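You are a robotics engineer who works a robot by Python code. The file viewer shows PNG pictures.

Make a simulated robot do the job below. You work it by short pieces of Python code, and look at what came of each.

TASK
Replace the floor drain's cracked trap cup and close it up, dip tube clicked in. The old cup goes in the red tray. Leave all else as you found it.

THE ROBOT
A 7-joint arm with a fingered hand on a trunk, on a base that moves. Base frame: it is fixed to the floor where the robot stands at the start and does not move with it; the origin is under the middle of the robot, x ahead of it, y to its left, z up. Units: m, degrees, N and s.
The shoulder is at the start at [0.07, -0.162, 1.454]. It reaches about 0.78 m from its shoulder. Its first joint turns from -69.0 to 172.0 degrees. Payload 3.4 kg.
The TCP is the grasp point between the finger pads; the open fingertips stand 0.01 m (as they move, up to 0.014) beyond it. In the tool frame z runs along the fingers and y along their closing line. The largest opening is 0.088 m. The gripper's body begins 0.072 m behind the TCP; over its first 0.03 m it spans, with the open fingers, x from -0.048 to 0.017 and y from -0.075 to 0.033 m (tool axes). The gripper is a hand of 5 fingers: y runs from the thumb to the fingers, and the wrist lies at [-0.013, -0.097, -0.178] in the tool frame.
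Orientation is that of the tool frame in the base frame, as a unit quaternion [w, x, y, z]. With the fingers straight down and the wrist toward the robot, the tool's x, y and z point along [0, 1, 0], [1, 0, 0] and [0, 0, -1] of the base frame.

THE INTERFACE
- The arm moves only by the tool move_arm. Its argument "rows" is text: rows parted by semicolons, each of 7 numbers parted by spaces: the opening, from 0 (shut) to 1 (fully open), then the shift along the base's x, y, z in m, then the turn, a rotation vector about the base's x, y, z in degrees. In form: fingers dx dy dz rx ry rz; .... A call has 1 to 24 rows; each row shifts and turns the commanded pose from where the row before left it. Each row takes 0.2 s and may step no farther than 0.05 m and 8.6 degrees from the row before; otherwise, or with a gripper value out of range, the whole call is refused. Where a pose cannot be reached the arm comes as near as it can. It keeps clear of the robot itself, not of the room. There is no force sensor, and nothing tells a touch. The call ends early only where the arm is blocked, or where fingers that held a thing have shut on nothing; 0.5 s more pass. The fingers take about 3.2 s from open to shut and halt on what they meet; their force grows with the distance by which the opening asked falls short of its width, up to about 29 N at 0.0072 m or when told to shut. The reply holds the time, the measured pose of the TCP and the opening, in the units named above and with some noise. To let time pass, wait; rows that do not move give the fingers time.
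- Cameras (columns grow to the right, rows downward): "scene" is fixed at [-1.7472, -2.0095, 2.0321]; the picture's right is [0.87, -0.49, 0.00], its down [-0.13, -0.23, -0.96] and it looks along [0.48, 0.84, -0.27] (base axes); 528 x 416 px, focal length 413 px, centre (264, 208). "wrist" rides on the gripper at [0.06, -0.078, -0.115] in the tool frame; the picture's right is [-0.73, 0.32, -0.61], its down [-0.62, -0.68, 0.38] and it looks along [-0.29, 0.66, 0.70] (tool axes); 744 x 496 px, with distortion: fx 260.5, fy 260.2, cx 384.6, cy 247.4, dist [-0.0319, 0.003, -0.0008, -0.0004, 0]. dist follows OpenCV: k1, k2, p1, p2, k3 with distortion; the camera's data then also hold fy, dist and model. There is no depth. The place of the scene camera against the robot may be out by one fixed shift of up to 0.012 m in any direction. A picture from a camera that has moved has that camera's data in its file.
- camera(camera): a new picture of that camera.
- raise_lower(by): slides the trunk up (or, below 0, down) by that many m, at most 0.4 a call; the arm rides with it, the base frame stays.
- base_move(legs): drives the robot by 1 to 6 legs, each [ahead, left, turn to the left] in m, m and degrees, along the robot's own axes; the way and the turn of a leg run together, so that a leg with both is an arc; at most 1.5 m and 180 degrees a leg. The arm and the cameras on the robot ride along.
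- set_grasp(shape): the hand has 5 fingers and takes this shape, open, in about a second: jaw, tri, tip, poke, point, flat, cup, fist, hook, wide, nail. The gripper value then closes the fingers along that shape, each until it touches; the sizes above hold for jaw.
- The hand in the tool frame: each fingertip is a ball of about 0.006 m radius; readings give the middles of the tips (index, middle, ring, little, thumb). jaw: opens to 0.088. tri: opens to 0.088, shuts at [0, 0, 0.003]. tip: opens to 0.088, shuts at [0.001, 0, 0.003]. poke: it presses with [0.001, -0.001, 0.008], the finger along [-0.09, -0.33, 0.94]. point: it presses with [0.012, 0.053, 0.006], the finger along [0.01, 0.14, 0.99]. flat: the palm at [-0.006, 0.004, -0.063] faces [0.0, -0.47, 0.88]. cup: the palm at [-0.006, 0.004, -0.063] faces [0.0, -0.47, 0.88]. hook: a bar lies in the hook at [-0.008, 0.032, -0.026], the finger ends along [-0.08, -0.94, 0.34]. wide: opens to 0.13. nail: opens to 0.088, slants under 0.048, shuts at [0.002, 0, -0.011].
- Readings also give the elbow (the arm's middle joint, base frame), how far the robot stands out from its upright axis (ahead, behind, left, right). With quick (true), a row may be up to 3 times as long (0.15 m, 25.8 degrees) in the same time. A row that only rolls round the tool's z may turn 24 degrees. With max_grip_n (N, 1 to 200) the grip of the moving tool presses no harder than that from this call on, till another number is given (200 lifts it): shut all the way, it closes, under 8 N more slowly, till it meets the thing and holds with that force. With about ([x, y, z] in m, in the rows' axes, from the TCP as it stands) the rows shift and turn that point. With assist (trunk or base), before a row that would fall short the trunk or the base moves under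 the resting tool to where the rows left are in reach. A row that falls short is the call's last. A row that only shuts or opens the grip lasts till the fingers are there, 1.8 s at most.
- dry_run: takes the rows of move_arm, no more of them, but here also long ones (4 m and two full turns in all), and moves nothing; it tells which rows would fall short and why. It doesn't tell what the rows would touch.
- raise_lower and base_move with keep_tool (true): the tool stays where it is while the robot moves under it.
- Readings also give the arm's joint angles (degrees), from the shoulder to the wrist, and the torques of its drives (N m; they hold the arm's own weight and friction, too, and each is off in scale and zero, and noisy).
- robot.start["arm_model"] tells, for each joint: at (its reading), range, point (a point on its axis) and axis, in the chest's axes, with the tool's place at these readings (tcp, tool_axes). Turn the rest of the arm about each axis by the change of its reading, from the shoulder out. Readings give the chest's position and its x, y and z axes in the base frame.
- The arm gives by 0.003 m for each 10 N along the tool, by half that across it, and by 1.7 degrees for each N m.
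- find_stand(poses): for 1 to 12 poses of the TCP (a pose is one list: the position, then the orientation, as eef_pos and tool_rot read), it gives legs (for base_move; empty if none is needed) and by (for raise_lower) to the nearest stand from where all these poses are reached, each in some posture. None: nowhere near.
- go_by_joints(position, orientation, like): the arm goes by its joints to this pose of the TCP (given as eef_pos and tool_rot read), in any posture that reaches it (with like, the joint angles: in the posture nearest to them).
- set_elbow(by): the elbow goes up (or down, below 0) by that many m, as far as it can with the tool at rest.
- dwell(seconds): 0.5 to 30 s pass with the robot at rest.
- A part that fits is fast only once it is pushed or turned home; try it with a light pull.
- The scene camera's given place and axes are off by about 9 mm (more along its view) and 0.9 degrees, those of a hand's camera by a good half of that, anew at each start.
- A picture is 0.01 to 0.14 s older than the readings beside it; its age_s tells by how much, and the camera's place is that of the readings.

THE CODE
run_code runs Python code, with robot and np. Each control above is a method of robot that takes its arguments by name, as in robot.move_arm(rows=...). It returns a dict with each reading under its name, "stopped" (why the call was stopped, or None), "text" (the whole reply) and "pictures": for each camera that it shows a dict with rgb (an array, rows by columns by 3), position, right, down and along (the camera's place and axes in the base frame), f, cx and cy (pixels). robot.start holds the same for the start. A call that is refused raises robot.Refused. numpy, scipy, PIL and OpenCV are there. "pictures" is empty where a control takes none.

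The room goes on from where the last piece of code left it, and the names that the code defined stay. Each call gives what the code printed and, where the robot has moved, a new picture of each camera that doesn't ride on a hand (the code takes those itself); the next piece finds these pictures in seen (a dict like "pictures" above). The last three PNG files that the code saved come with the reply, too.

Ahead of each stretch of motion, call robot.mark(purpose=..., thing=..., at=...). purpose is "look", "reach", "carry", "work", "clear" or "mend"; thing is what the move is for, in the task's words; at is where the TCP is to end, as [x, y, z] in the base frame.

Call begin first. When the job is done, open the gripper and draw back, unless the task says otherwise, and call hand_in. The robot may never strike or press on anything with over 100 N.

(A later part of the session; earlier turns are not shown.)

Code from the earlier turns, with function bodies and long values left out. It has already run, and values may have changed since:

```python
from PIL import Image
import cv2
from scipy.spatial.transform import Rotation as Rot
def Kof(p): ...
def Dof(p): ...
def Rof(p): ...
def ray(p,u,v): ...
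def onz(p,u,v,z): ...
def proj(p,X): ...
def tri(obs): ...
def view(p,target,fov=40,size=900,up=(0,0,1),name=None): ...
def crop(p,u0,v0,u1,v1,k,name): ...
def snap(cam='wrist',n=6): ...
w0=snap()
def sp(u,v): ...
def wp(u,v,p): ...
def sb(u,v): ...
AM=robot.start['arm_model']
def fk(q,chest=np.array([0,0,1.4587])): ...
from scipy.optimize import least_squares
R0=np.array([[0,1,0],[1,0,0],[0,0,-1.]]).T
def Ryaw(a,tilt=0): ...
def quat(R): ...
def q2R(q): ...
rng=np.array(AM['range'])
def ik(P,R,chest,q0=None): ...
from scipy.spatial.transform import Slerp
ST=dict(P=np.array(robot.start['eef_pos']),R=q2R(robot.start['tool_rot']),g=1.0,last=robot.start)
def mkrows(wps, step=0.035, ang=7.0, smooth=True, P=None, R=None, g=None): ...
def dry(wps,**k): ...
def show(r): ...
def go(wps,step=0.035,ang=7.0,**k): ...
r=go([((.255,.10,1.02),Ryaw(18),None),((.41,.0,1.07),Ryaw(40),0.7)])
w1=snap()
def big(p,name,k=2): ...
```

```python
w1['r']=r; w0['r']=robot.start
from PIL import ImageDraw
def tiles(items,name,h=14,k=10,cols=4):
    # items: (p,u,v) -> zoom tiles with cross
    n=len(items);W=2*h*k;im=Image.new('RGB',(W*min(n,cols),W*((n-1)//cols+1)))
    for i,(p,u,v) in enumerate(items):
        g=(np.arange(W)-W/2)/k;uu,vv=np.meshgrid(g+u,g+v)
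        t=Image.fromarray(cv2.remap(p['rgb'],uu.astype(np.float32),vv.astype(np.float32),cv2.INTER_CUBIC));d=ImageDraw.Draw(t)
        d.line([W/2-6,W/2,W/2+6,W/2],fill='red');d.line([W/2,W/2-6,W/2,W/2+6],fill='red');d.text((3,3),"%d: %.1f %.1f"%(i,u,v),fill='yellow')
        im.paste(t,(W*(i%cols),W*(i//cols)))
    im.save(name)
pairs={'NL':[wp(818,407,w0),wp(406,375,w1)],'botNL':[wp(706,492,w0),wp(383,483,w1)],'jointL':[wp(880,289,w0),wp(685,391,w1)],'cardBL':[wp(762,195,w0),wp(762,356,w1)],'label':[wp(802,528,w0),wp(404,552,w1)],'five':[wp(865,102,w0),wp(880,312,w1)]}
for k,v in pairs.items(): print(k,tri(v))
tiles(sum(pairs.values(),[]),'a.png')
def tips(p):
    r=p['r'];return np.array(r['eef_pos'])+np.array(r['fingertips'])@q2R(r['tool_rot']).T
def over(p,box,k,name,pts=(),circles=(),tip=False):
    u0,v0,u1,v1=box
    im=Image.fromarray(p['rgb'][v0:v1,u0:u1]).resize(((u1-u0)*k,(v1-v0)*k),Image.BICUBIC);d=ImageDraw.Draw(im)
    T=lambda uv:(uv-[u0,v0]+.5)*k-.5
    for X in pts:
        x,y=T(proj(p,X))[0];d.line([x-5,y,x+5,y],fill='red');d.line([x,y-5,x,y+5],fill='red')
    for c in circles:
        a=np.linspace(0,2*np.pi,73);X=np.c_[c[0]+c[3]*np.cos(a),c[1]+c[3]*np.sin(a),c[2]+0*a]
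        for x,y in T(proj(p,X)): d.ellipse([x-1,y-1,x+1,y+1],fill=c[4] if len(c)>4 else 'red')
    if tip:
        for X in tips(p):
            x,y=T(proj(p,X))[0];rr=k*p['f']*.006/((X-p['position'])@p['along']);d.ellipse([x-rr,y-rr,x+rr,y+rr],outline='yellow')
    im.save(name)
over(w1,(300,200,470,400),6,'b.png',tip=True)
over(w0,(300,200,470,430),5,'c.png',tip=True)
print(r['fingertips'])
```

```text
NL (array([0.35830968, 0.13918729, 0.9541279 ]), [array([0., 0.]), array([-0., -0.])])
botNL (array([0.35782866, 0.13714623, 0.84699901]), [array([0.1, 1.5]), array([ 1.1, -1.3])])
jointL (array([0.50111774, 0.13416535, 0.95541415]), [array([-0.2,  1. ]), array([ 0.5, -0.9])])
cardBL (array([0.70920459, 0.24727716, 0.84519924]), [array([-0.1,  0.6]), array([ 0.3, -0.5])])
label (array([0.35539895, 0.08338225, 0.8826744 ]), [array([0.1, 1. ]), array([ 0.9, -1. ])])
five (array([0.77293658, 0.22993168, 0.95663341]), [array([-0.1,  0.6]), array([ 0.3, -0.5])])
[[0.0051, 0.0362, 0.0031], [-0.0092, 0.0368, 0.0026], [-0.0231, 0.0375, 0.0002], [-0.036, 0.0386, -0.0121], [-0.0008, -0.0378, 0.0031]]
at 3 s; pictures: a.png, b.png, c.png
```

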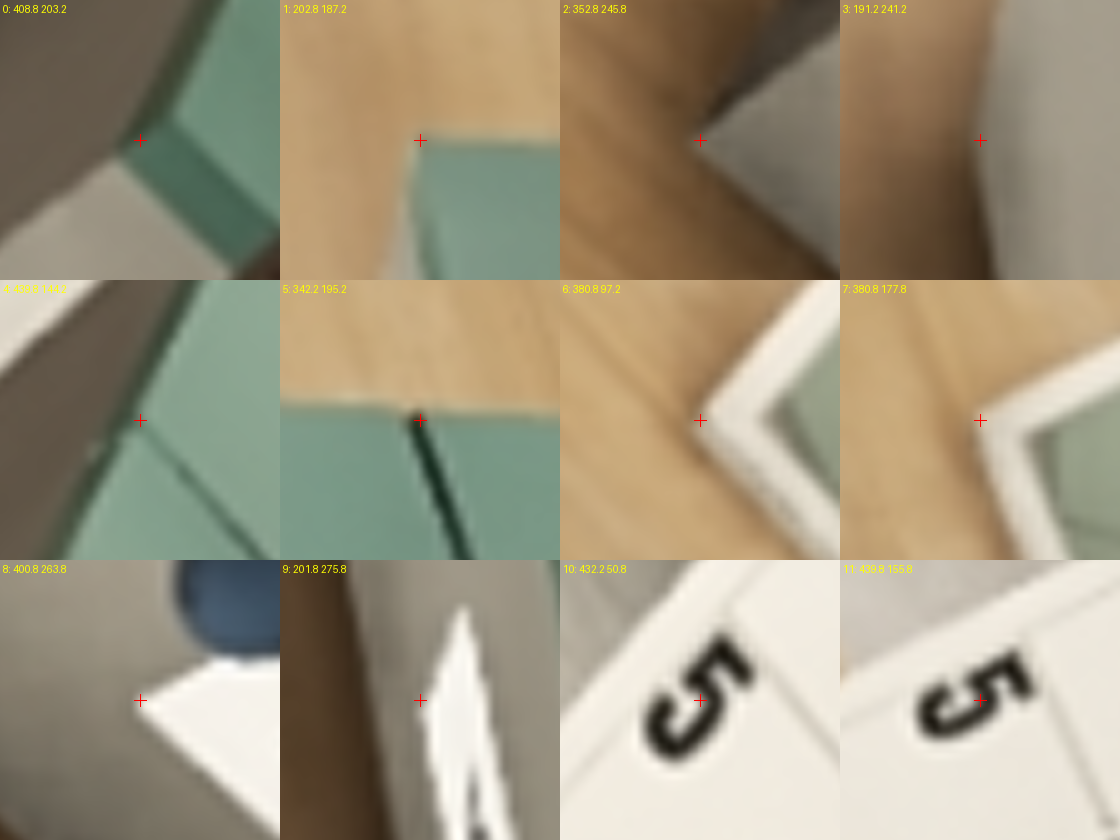

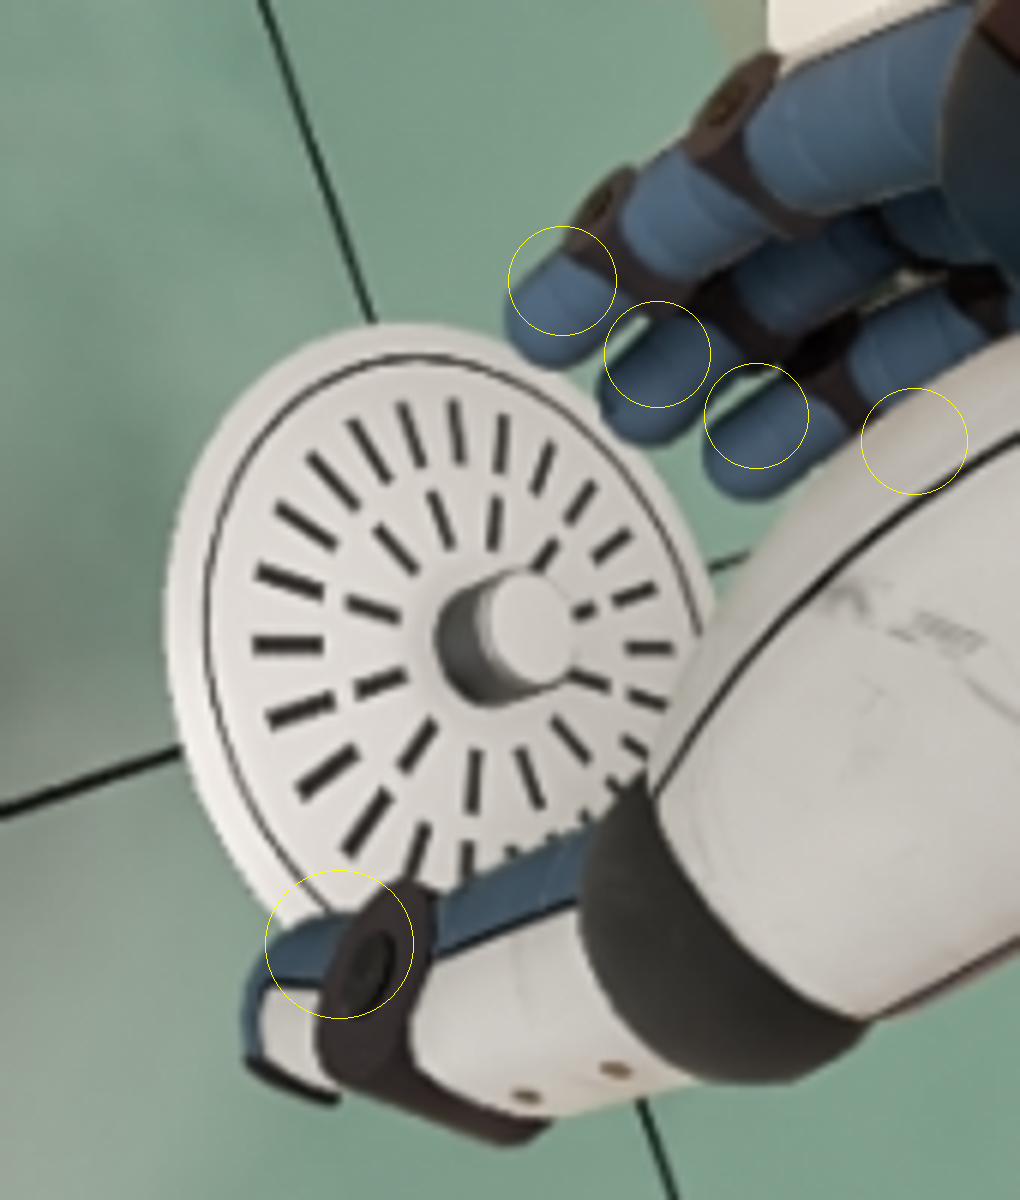

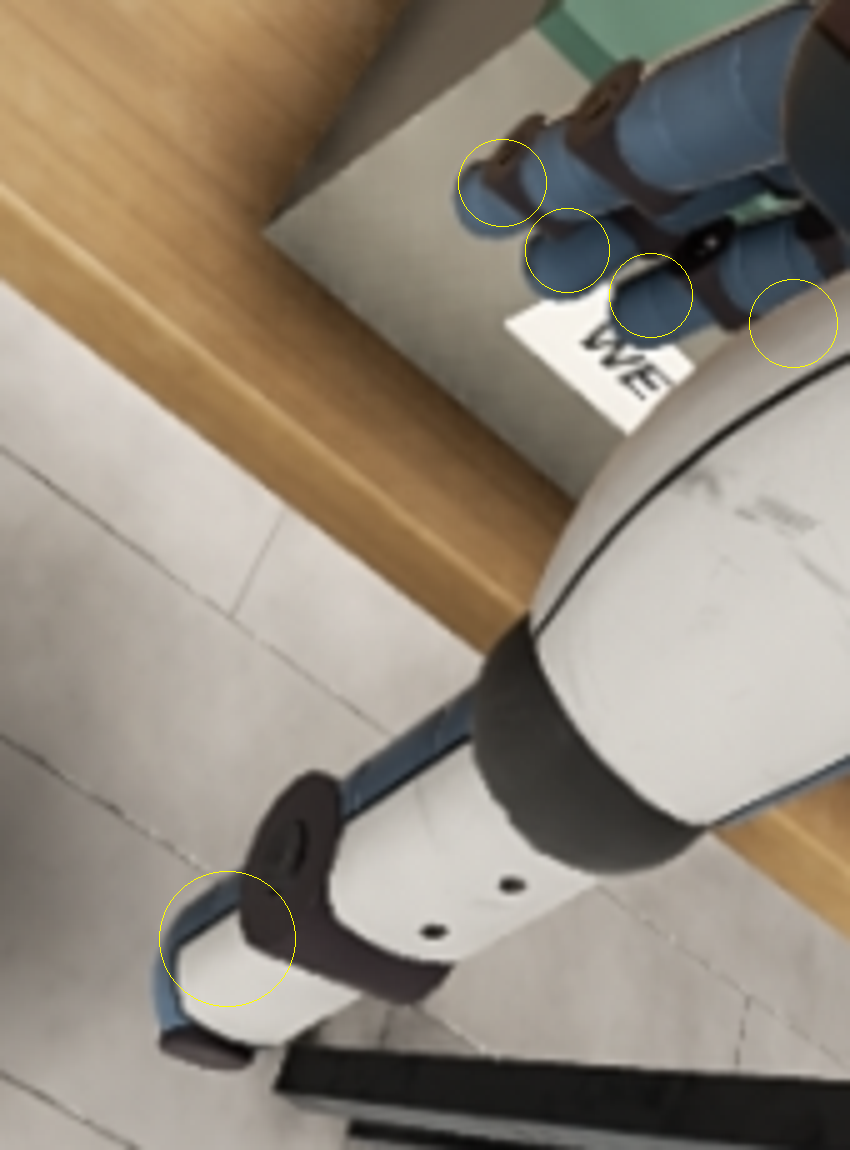

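```python
def top(p,c,z,half=0.08,size=960,name=None,grid=0.01,circles=()):
    g=(np.arange(size)-size/2)*(2*half/size);uu,vv=np.meshgrid(g,g)
    X=np.stack([c[0]-vv,c[1]-uu,z+0*uu],-1).reshape(-1,3)
    uv=proj(p,X).reshape(size,size,2).astype(np.float32)
    a=cv2.remap(p['rgb'],uv[...,0],uv[...,1],cv2.INTER_CUBIC)
    if name:
        im=Image.fromarray(a);d=ImageDraw.Draw(im);s=size/2/half
        for x in np.arange(np.ceil((c[0]-half)/grid),(c[0]+half)/grid)*grid:
            v=size/2-(x-c[0])*s;d.text((2,v-5),'%.3f'%x,fill='yellow')
            for y in np.arange(np.ceil((c[1]-half)/grid),(c[1]+half)/grid)*grid:
                u=size/2-(y-c[1])*s;d.ellipse([u-1,v-1,u+1,v+1],fill='yellow');d.text((u-14,2),'%.3f'%y,fill='yellow')
        for x,y,rr in circles:
            u=size/2-(y-c[1])*s;v=size/2-(x-c[0])*s;d.ellipse([u-rr*s,v-rr*s,u+rr*s,v+rr*s],outline='red')
        im.save(name)
    return a
top(w1,(.5,-.0),.956,name='a.png')
top(w1,(.6,-.0),.846,half=.5,size=1100,grid=.05,name='b.png');
crop(w1,490,360,590,440,10,'c.png')
```

```text
at 3 s; pictures: a.png, b.png, c.png
```

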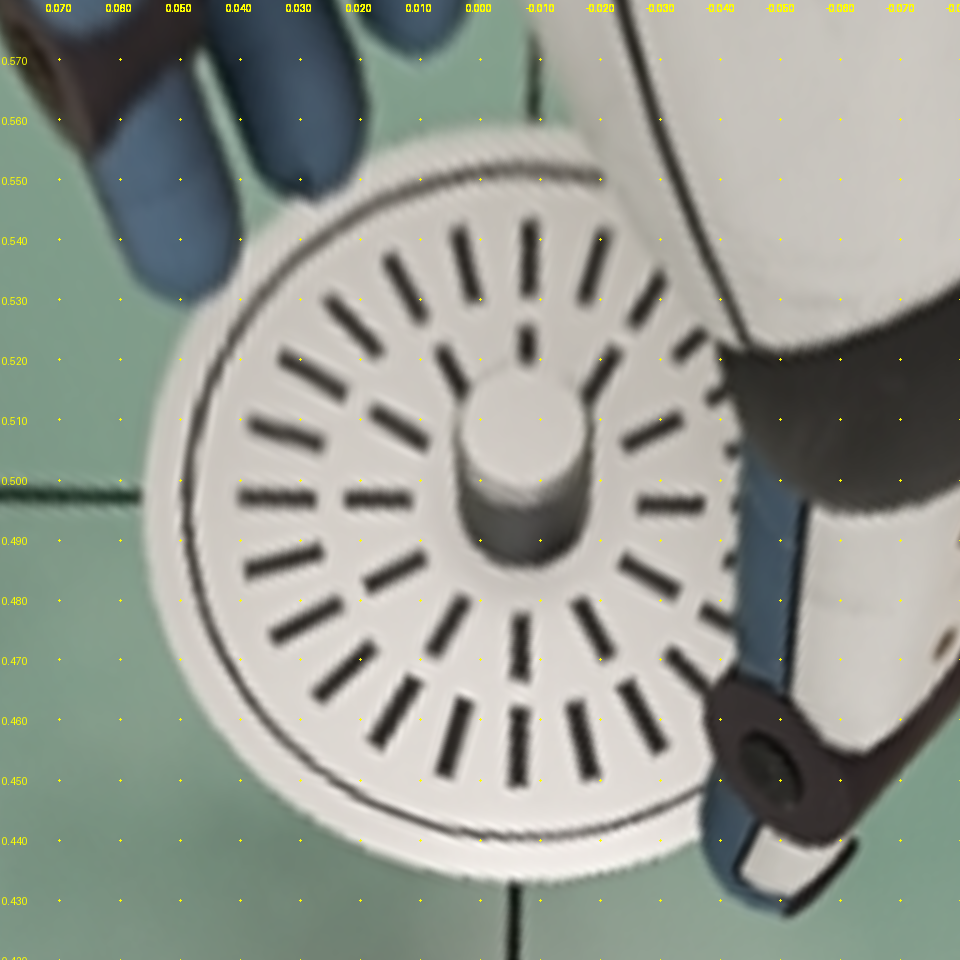

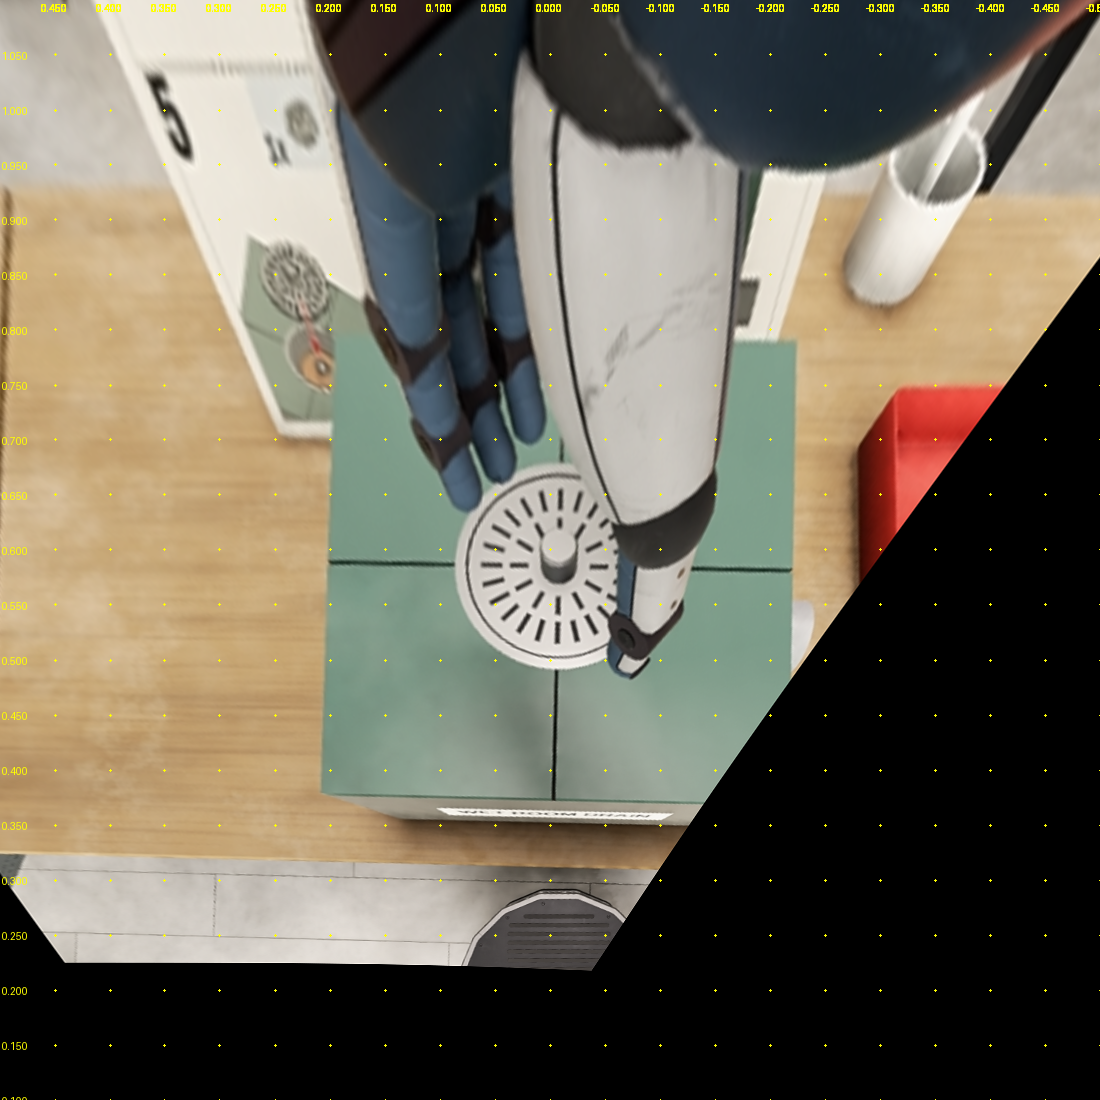

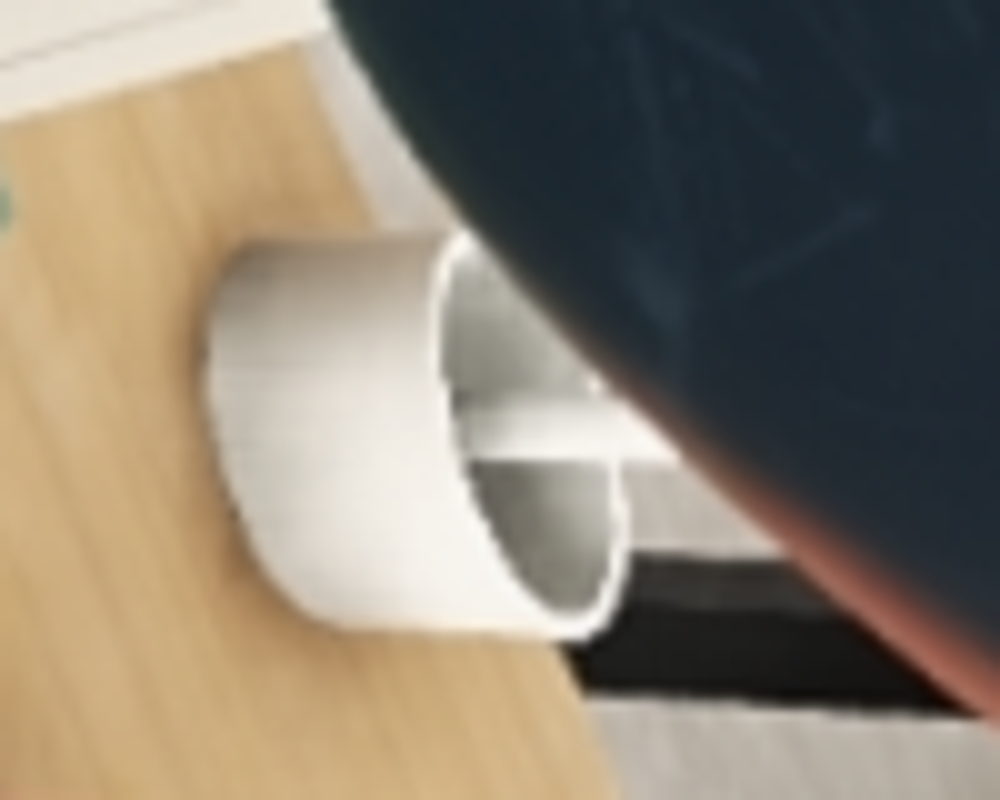

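```python
robot.mark(purpose='reach',thing='drain grate',at=[0.4965,-0.0075,0.967])
r=robot.set_grasp(shape='tri'); ST['g']=1.0; print(r['fingertips'])
r=go([((.485,-.006,1.025),None,0.7),((.495,-.006,0.995),None,0.5)],step=0.02)
def look(r):
    p=snap(); p['r']=r; p['cmd']=(ST['P'].copy(),ST['R'].copy()); return p
w2=look(r); big(w2,'a.png'); print(r['fingertips'])
top(w2,(.5,-.0),.956,name='b.png')
over(w2,(250,150,470,420),4,'c.png',tip=True)
```

```text
[[0.0073, 0.0491, 0.0017], [-0.0073, 0.0485, 0.0027], [-0.0222, -0.0053, -0.0441], [-0.03, -0.0089, -0.0481], [-0.0001, -0.05, 0.0007]]
t 6.2 stop None pos [0.4954, -0.0048, 0.9936] err mm [ 0.4  1.2 -1.4] rot err [0.2 0.1 0.2] gap 0.043 
 q [24.8, 15.9, -43.4, 82.5, 29.5, -54.1, -2.3] tau [8.82, 0.39, 2.48, 4.54, -0.01, 0.42, 0.05]
[[0.0067, 0.0279, 0.0025], [-0.0068, 0.0278, 0.0033], [-0.0212, -0.0075, -0.0459], [-0.0311, -0.0066, -0.0522], [0.0, -0.0276, 0.0016]]
at 6 s; pictures: scene, a.png, b.png, c.png
```

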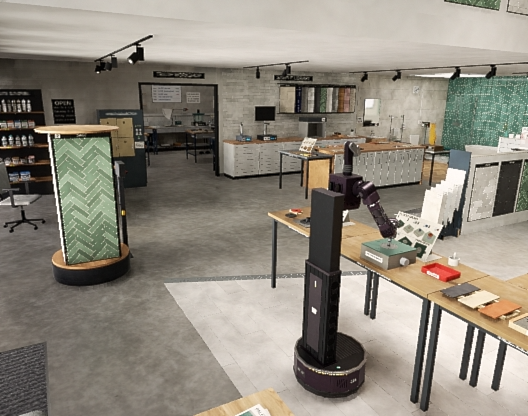

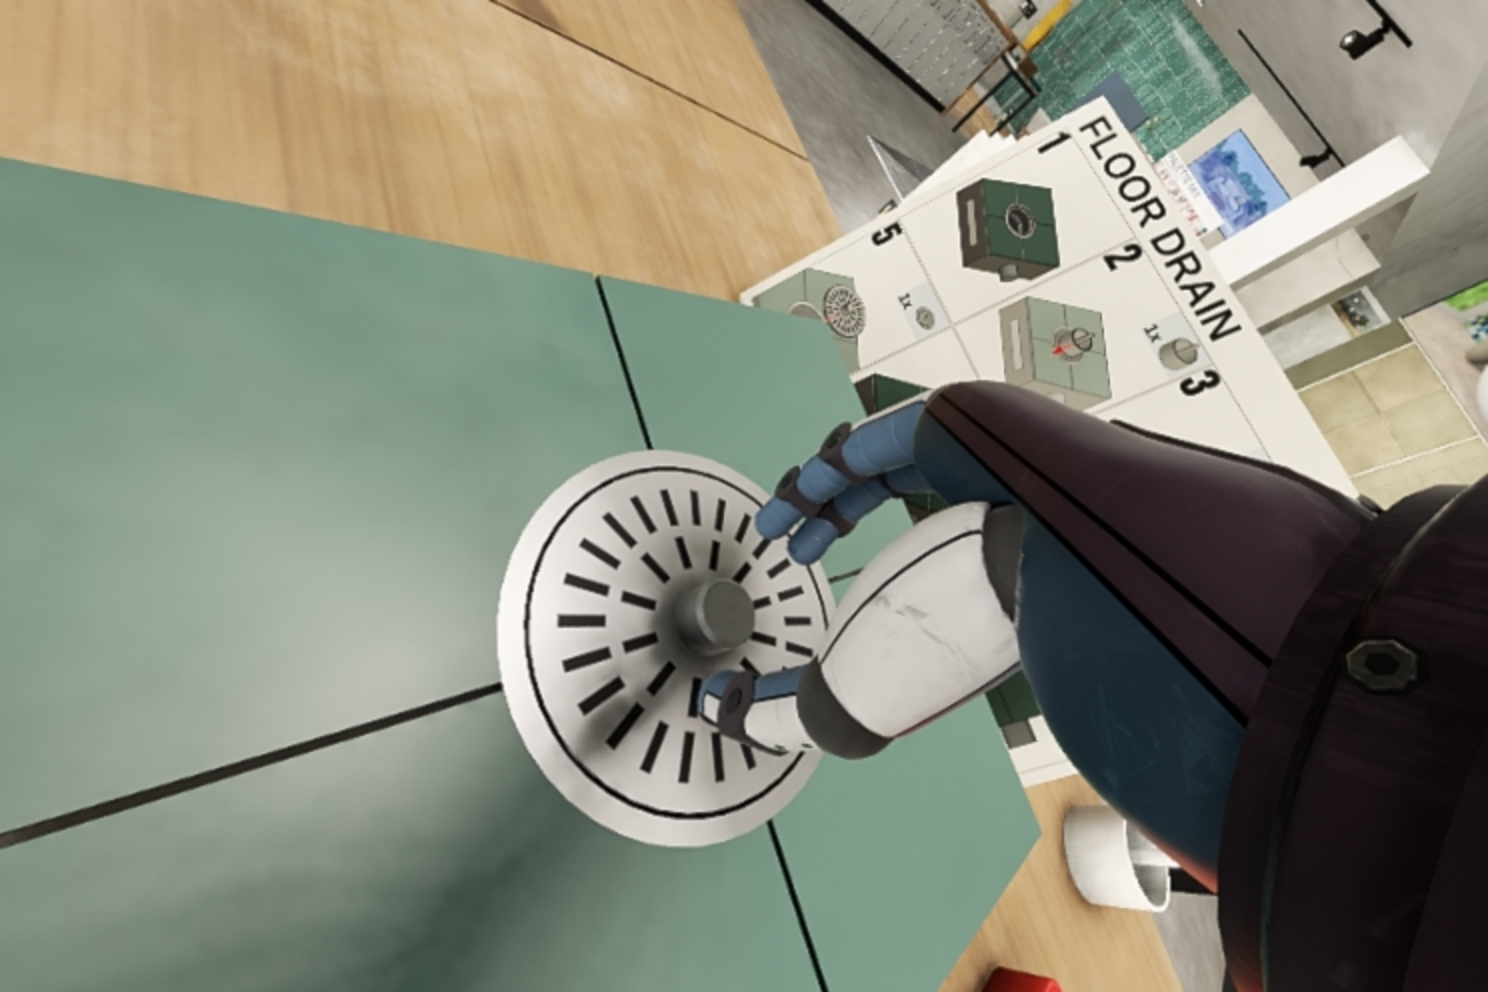

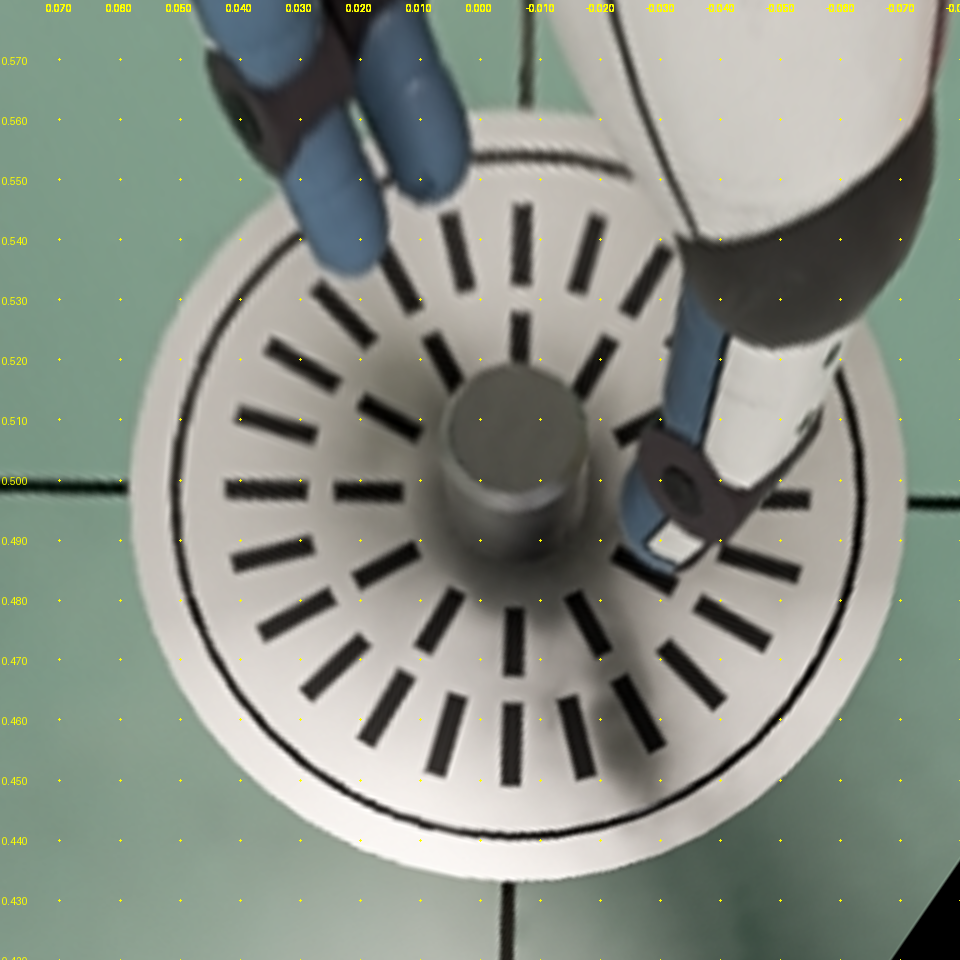

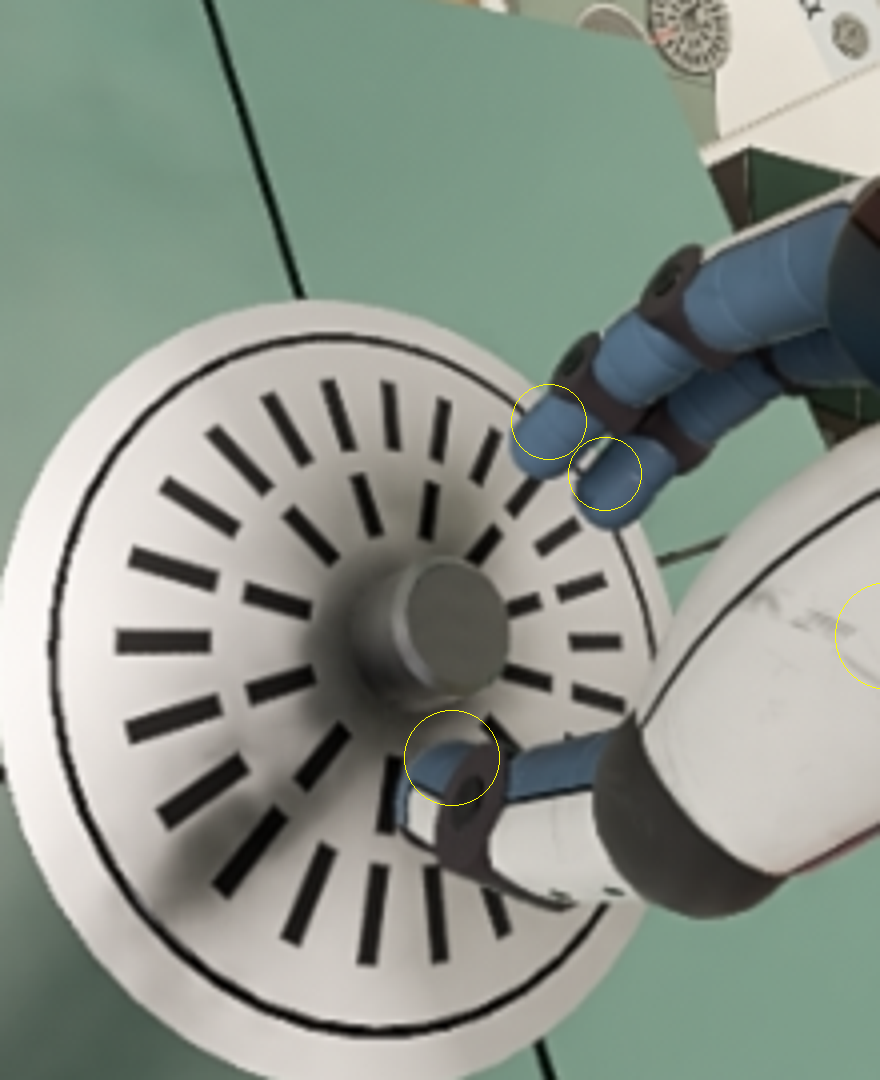

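```python
from scipy.ndimage import map_coordinates, gaussian_filter1d
def corr(p,d,e=None):
    raw=p.get('raw',p)
    R=Rot.from_matrix(Rof(raw)).as_matrix(); pos=np.array(raw['position'])+R@d[:3]; R=R@Rot.from_rotvec(d[3:]).as_matrix()
    if e is not None: pos=pos+e[:3]; R=Rot.from_rotvec(e[3:]).as_matrix()@R
    q=dict(p); q.update(raw=raw,position=pos,right=R[:,0],down=R[:,1],along=R[:,2]); return q
def rays(p,uv):
    n=cv2.undistortPoints(np.array(uv,float).reshape(-1,1,2),Kof(p),Dof(p))[:,0]
    return np.c_[n,np.ones(len(n))]@Rof(p).T
def onzs(p,uv,z):
    d=rays(p,uv); return p['position']+d*((z-p['position'][2])/d[:,2])[:,None]
def samp(p,uv): return np.stack([map_coordinates(p['rgb'][...,c].astype(float),[uv[:,1],uv[:,0]],order=1,mode='nearest') for c in range(3)],-1)
def inimg(uv): return (uv[:,0]>2).all() and (uv[:,0]<741).all() and (uv[:,1]>2).all() and (uv[:,1]<493).all()
def green(c): return (c[:,1]-c[:,0])/(c.sum(1)/3+1)
def boxobs(p,B,w=0.007):
    c=np.array(B[:3]);out=[];t=np.linspace(-w,w,57)
    for k in range(4):
        a=B[3]+k*np.pi/2;e=np.array([np.cos(a),np.sin(a),0]);n=np.array([-e[1],e[0],0])
        for s in np.linspace(.072,.13,10):
            X=c+s*e+t[:,None]*n;uv=proj(p,X)
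            if not inimg(uv) or ((X-p['position'])@p['along']).min()<.02: continue
            col=samp(p,uv);g=green(col);L=col.sum(1)
            if g[0]<.04 or g[-1]<.04 or (col[[0,-1],2]>col[[0,-1],1]).any(): continue
            bg=np.linspace(L[:4].mean(),L[-4:].mean(),len(L));dd=(bg-L)/bg
            if dd.max()<.15 or dd.min()<-.15: continue
            ww=np.maximum(dd-.3*dd.max(),0);out.append(('g',k,(ww@uv)/ww.sum()))
        if (p['position']-c)@e<B[4]-.02:
          for s in np.linspace(-.125,.125,18):
            X=c+B[4]*e+s*n+t[:,None]*e;uv=proj(p,X)
            if not inimg(uv) or ((X-p['position'])@p['along']).min()<.02: continue
            col=samp(p,uv);g=green(col)
            if g[:5].min()<.08 or g[-5:].max()>.02 or col[0,2]>col[0,1] or col[-1].sum()<200: continue
            dd=np.linalg.norm(np.gradient(col,axis=0),axis=1);ww=np.maximum(dd-.4*dd.max(),0);out.append(('e',k,(ww@uv)/ww.sum()))
    for a in np.radians(np.arange(5,360,10)):
        X=c+(B[5]+t[:,None]*.65)*np.array([np.cos(a),np.sin(a),0]);uv=proj(p,X)
        if not inimg(uv): continue
        col=samp(p,uv);g=green(col)
        if g[-5:].min()<.05 or g[:5].max()>.02 or col[-1,2]>col[-1,1] or col.sum(1)[:5].min()<col[-1].sum(): continue
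        dd=np.maximum(0,-np.gradient(col[:,0]));ww=np.maximum(dd-.4*dd.max(),0);out.append(('r',0,(ww@uv)/ww.sum()))
    return out
def boxres(p,ob,B):
    if not ob: return np.zeros(0)
    X=onzs(p,[o[2] for o in ob],B[2]);d=X-B[:3];ty=np.array([o[0] for o in ob]);a=B[3]+np.array([o[1] for o in ob])*np.pi/2
    res=np.where(ty=='g',-np.sin(a)*d[:,0]+np.cos(a)*d[:,1],np.where(ty=='e',np.cos(a)*d[:,0]+np.sin(a)*d[:,1]-B[4],np.hypot(d[:,0],d[:,1])-B[5]))
    return res/np.linalg.norm(X-p['position'],axis=1)*260/0.5
# card plane tracks
A_=tri([wp(762,195,w0),wp(762,356,w1),wp(740,296,w2)])[0];T_=tri([wp(1046,211,w1),wp(1102,97,w2)])[0];print(A_,T_)
eu=np.array([-.02,-1,0]);eu/=np.linalg.norm(eu);ev=T_-A_;ev-=eu*(ev@eu);ev/=np.linalg.norm(ev)
def cardX(u,v): return A_+np.multiply.outer(u*.0007-.02,eu)+np.multiply.outer(.33-v*.0007,ev)
def cardim(p):
    uu,vv=np.meshgrid(np.arange(650.),np.arange(500.));uv=proj(p,cardX(uu,vv).reshape(-1,3)).reshape(500,650,2).astype(np.float32)
    return cv2.remap(p['rgb'],uv[...,0],uv[...,1],cv2.INTER_CUBIC)
def cardtracks(V):
    ims=[cv2.cvtColor(cardim(p),cv2.COLOR_RGB2GRAY) for p in V];tr=[];h=18;S=14
    for ref in [2,0]:
      for x,y in cv2.goodFeaturesToTrack(cv2.GaussianBlur(ims[ref],(0,0),2),60,.03,25,blockSize=15)[:,0].astype(int):
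        if x<h+S or y<h+S or x>620-h-S or y>500-h-S-1: continue
        T=ims[ref][y-h:y+h+1,x-h:x+h+1];t=[]
        if (T==0).sum()>3: continue
        for i,im in enumerate(ims):
            m=cv2.matchTemplate(im[y-h-S:y+h+S+1,x-h-S:x+h+S+1],T,cv2.TM_CCOEFF_NORMED);j,k=np.unravel_index(m.argmax(),m.shape)
            if m.max()<.9 or min(j,k)==0 or max(j,k)==2*S: continue
            dx=.5*(m[j,k-1]-m[j,k+1])/(m[j,k-1]-2*m[j,k]+m[j,k+1]);dy=.5*(m[j-1,k]-m[j+1,k])/(m[j-1,k]-2*m[j,k]+m[j+1,k])
            t.append((i,proj(V[i],cardX(np.array(x+k-S+dx),np.array(y+j-S+dy)))[0]))
        if len(t)>=2: tr.append(t)
    return tr
def trres(V,tr):
    out=[]
    for t in tr:
        A=np.zeros((3,3));b=np.zeros(3);L=[]
        for i,uv in t:
            o,d=ray(V[i],*uv);M=np.eye(3)-np.outer(d,d);A+=M;b+=M@o;L.append((o,M))
        X=np.linalg.solve(A,b)
        for o,M in L: out+=list(M@(X-o)/np.linalg.norm(X-o)*260/.4)
    return np.array(out)
CAL=np.zeros(6);BOX=np.array([.4965,-.0072,.957,-.022,.14,.0635])
def calib(views):
    global CAL,BOX
    V=[corr(p,CAL) for p in views];obs=[boxobs(p,BOX) for p in V];tr=cardtracks(V);print([len(o) for o in obs],len(tr))
    n=len(V)
    def f(x):
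        W=[corr(p,x[:6],x[12+6*i:18+6*i]) for i,p in enumerate(views)]
        d=np.concatenate([boxres(p,o,x[6:12]) for p,o in zip(W,obs)]+[trres(W,tr)]);d=np.sign(d)*np.sqrt(np.log1p(d*d))
        return np.r_[d,x[:3]/.0035,x[3:6]/np.radians(.4),(x[12:].reshape(-1,6)/([.0004]*3+[np.radians(.08)]*3)).ravel()]
    s=least_squares(f,np.r_[CAL,BOX,np.zeros(6*n)],x_scale=1e-3,max_nfev=25)
    sd=np.sqrt(np.diag(np.linalg.inv(s.jac.T@s.jac)))
    CAL=s.x[:6];BOX=s.x[6:12]
    print('cal mm',(CAL[:3]*1e3).round(1),'deg',np.degrees(CAL[3:]).round(2),'sd',(sd[:3]*1e3).round(1),np.degrees(sd[3:6]).round(2));print('box',BOX.round(4),sd[6:12].round(4),'rms',np.sqrt(np.mean(s.fun**2)).round(2))
    print((s.x[12:].reshape(-1,6)*([1e3]*3+[57.3]*3)).round(2))
    return [corr(p,CAL,s.x[12+6*i:18+6*i]) for i,p in enumerate(views)]
np.set_printoptions(suppress=True,linewidth=160)
Image.fromarray(np.hstack([cardim(p) for p in (w0,w1,w2)])).save('a.png')
V=calib([w0,w1,w2]);V=calib([w0,w1,w2])
over(V[2],(230,150,470,430),4,'b.png',tip=True,circles=[(*BOX[:3],BOX[5]),(*BOX[:3],.011),(BOX[0],BOX[1],BOX[2]+.016,.011)])
over(V[1],(300,200,470,400),6,'c.png',tip=True,circles=[(*BOX[:3],BOX[5]),(*BOX[:3],.011),(BOX[0],BOX[1],BOX[2]+.016,.011)])
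print([robot.camera(camera='wrist')['pictures']['wrist']['position'] for i in range(4)])
```

```text
[0.70819764 0.24722721 0.84605532] [0.83280304 0.23194534 1.10987967]
[19, 78, 70] 50
cal mm [ 1.4 -1.3  1.9] deg [0.45 0.44 0.12] sd [2.7 2.5 2.9] [0.16 0.12 0.19]
box [ 0.4981 -0.0043  0.9615 -0.023   0.14    0.0626] [0.002  0.0021 0.0036 0.0046 0.0006 0.0003] rms 0.29
[[ 0.   -0.05 -0.05 -0.03  0.02 -0.  ]
 [ 0.    0.15  0.15  0.04 -0.06  0.02]
 [-0.01 -0.1  -0.11  0.    0.04 -0.02]]
[25, 78, 70] 51
cal mm [ 0.9 -1.3  1.5] deg [0.46 0.45 0.12] sd [2.7 2.5 2.9] [0.16 0.12 0.19]
box [ 0.4975 -0.0042  0.9617 -0.0225  0.1398  0.0625] [0.002  0.0021 0.0036 0.0045 0.0006 0.0003] rms 0.28
[[ 0.01 -0.04 -0.03 -0.03  0.03 -0.03]
 [ 0.01  0.11  0.15  0.05 -0.06  0.04]
 [-0.01 -0.07 -0.11  0.    0.03 -0.01]]
[array([ 0.3973, -0.0107,  1.1082]), array([ 0.3973, -0.0107,  1.1082]), array([ 0.3973, -0.0107,  1.1082]), array([ 0.3973, -0.0107,  1.1082])]
at 6 s; pictures: a.png, b.png, c.png
```

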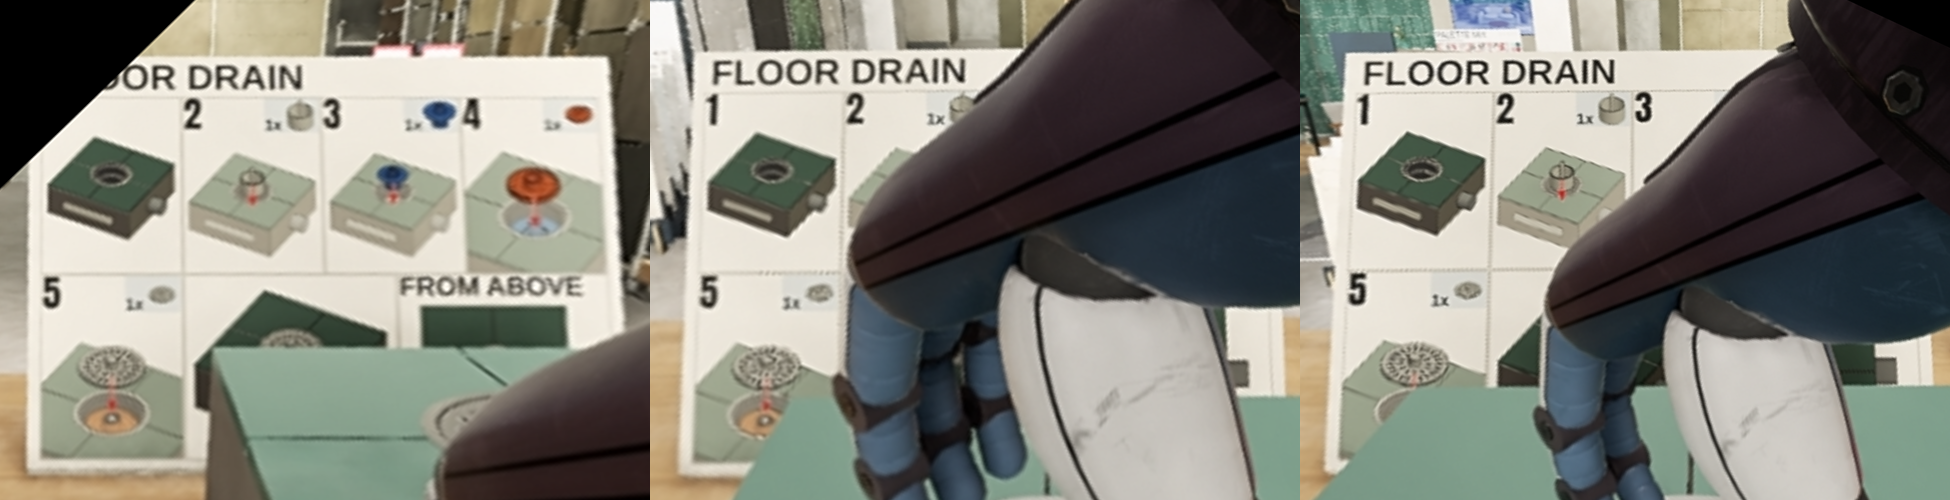

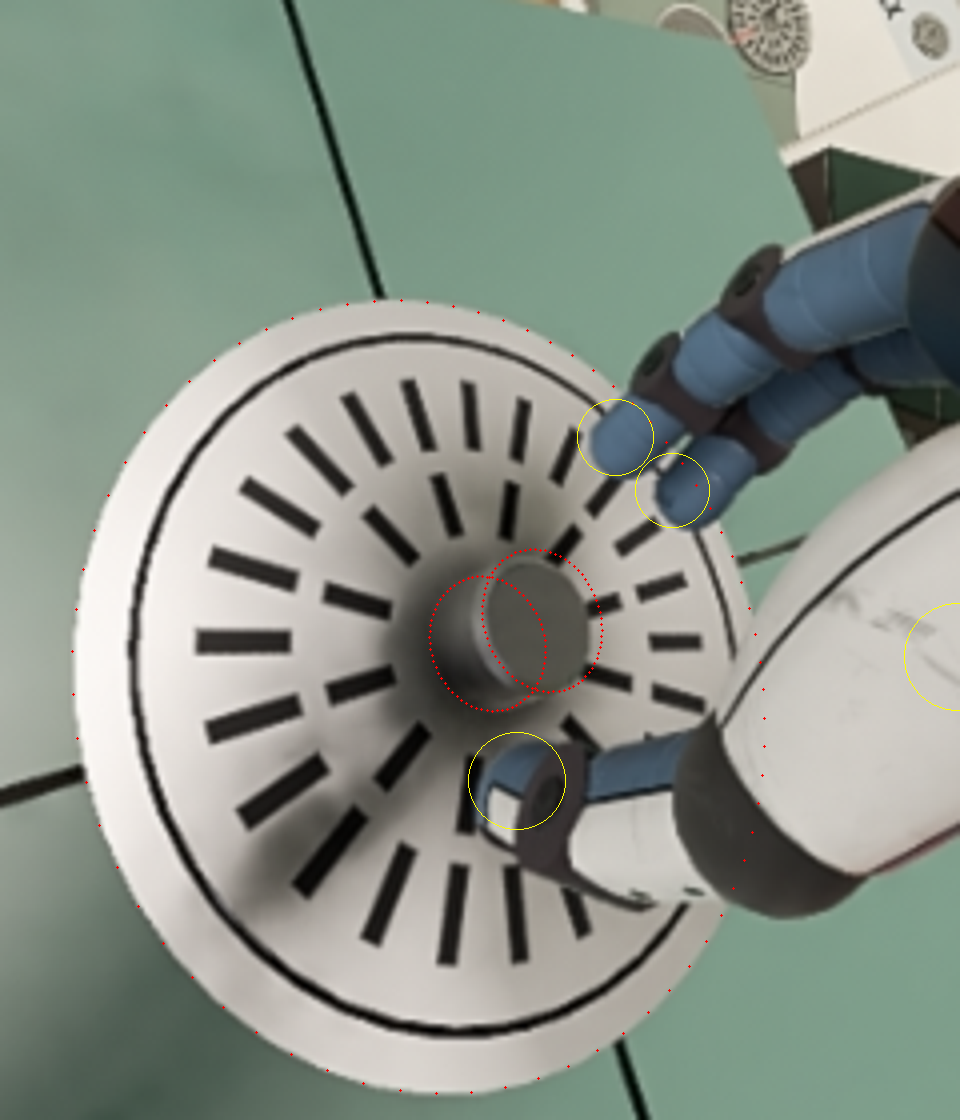

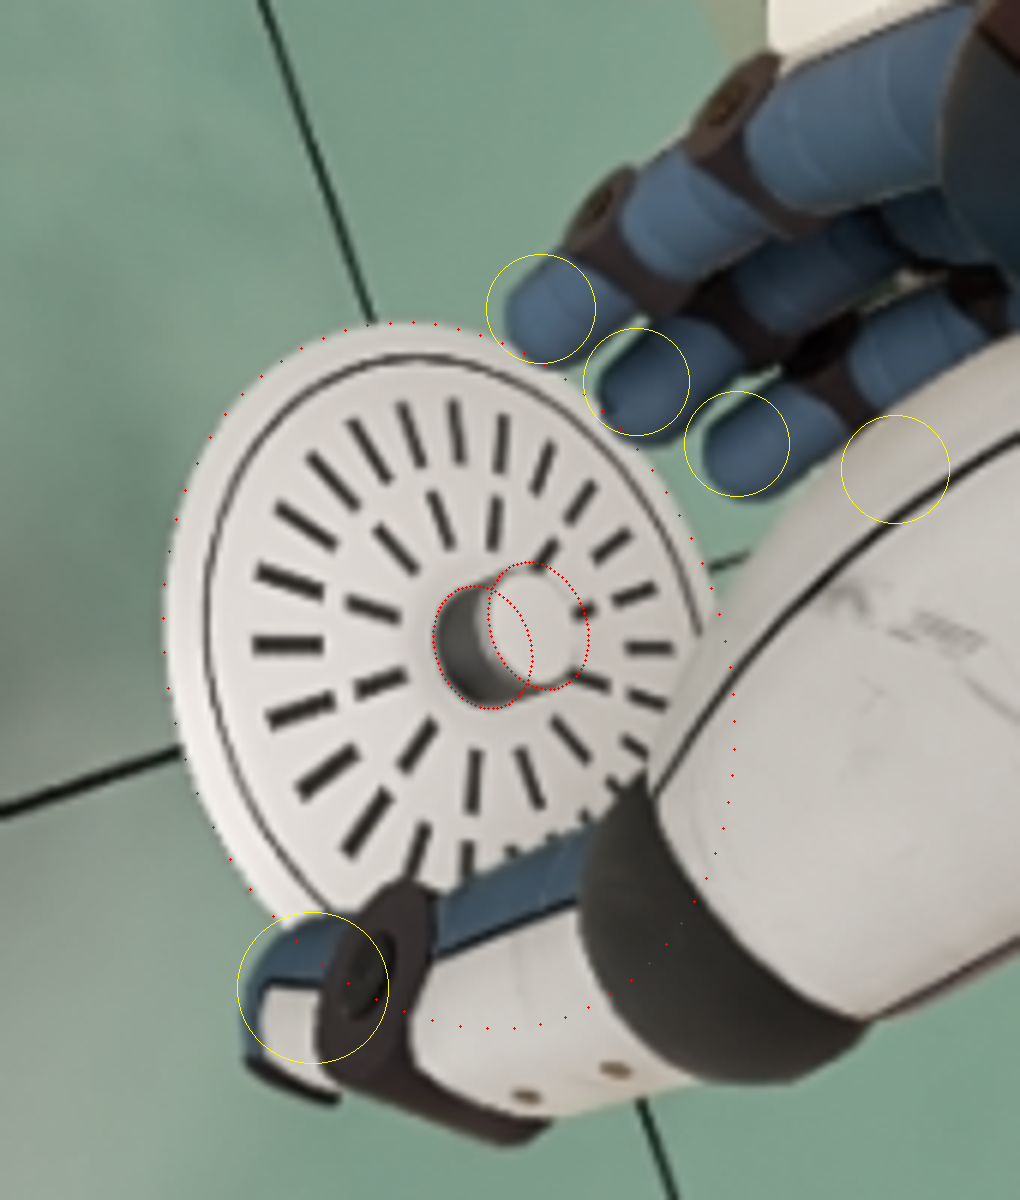

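```python
CAL[:2]+=[-.0013,-.0007]
def fitbox(p,B=None,w=.007):
    B=BOX.copy() if B is None else B.copy()
    for it in range(2):
        ob=boxobs(p,B,w)
        s=least_squares(lambda x:boxres(p,ob,np.r_[x,B[4:]]),B[:4],loss='cauchy',x_scale=1e-3);B=np.r_[s.x,B[4:]];w=.007
    return B,len(ob),np.median(abs(s.fun)).round(2)
for p in (w0,w1,w2): print(fitbox(corr(p,CAL)))
BOX=fitbox(corr(w2,CAL))[0]
# camera in tool frame, from readings
Rs_=[q2R(p['r']['tool_rot']).T@Rof(p) for p in (w0,w1,w2)];RC=Rot.from_matrix(np.array(Rs_)).mean().as_matrix()
pc=[RC@Rof(p).T@(p['position']-p['r']['eef_pos']) for p in (w0,w1,w2)];print(np.round(pc,4));PC=np.array([.06,-.078,-.115])
def tcp(p):
    raw=p.get('raw',p);R=Rof(raw)@RC.T;return raw['position']-R@PC,R
ALL=[w0,w1,w2]
def look(r):
    p=snap(); p['r']=r; p['cmd']=(ST['P'].copy(),ST['R'].copy()); ALL.append(p); p=corr(p,CAL)
    print('tcp by cam',tcp(p)[0].round(4)); return p
ST['P']=ST['P']+[.0006,.0005,-.0015]
r=go([((BOX[0],BOX[1],.983),None,0.45),((BOX[0],BOX[1],.9725),None,0.38)],step=0.008)
w3=look(r);print(fitbox(w3))
over(w3,(230,150,470,430),4,'a.png',tip=True)
def grip(g,n=None):
    k={} if n is None else dict(max_grip_n=n)
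    r=robot.move_arm(rows="%.4f 0 0 0 0 0 0"%g,**k);ST.update(g=g,last=r);show(r);print(' tips',[r['fingertips'][i] for i in (0,1,4)]);return r
r=grip(0,16)
w4=look(r);print(fitbox(w4))
over(w4,(230,150,470,430),4,'b.png',tip=True)
```

```text
(array([ 0.49869149, -0.00328541,  0.96131581, -0.01277629,  0.13984337,  0.06251789]), 27, np.float64(0.24))
(array([ 0.49644512, -0.00360613,  0.96083608, -0.02317139,  0.13984337,  0.06251789]), 78, np.float64(0.24))
(array([ 0.4967212 , -0.00307691,  0.96135964, -0.02242592,  0.13984337,  0.06251789]), 70, np.float64(0.23))
[[ 0.0597 -0.0773 -0.1142]
 [ 0.0591 -0.0796 -0.1137]
 [ 0.0591 -0.0785 -0.1146]]
t 7.2 stop None pos [0.4978, -0.001, 0.9727] err mm [1.1 2.1 0.2] rot err [0.2 0.1 0.2] gap 0.0301 
 q [24.9, 14.3, -44.0, 77.0, 29.7, -49.9, -4.2] tau [9.65, -0.7, 2.26, 4.26, -0.05, 0.52, 0.03]
tcp by cam [ 0.4985 -0.0019  0.9721]
(array([ 0.49788184, -0.00158433,  0.96098366, -0.02199468,  0.13984337,  0.06251789]), 63, np.float64(0.28))
t 8.8 stop None pos [0.498, -0.0011, 0.9725] err mm [1.3 2.  0. ] rot err [ 0.2  0.2 -0.1] gap 0.0165 
 q [24.8, 14.3, -44.0, 77.0, 29.6, -49.9, -4.1] tau [9.81, -0.99, 2.48, 4.79, 0.04, 0.64, 0.04]
 tips [[0.0082, 0.013, 0.0028], [-0.0067, 0.0118, 0.0031], [0.0007, -0.0148, 0.0017]]
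tcp by cam [ 0.4987 -0.002   0.9718]
(array([ 0.49778919, -0.00162544,  0.96113318, -0.02178213,  0.13984337,  0.06251789]), 64, np.float64(0.3))
at 9 s; pictures: scene, a.png, b.png
```

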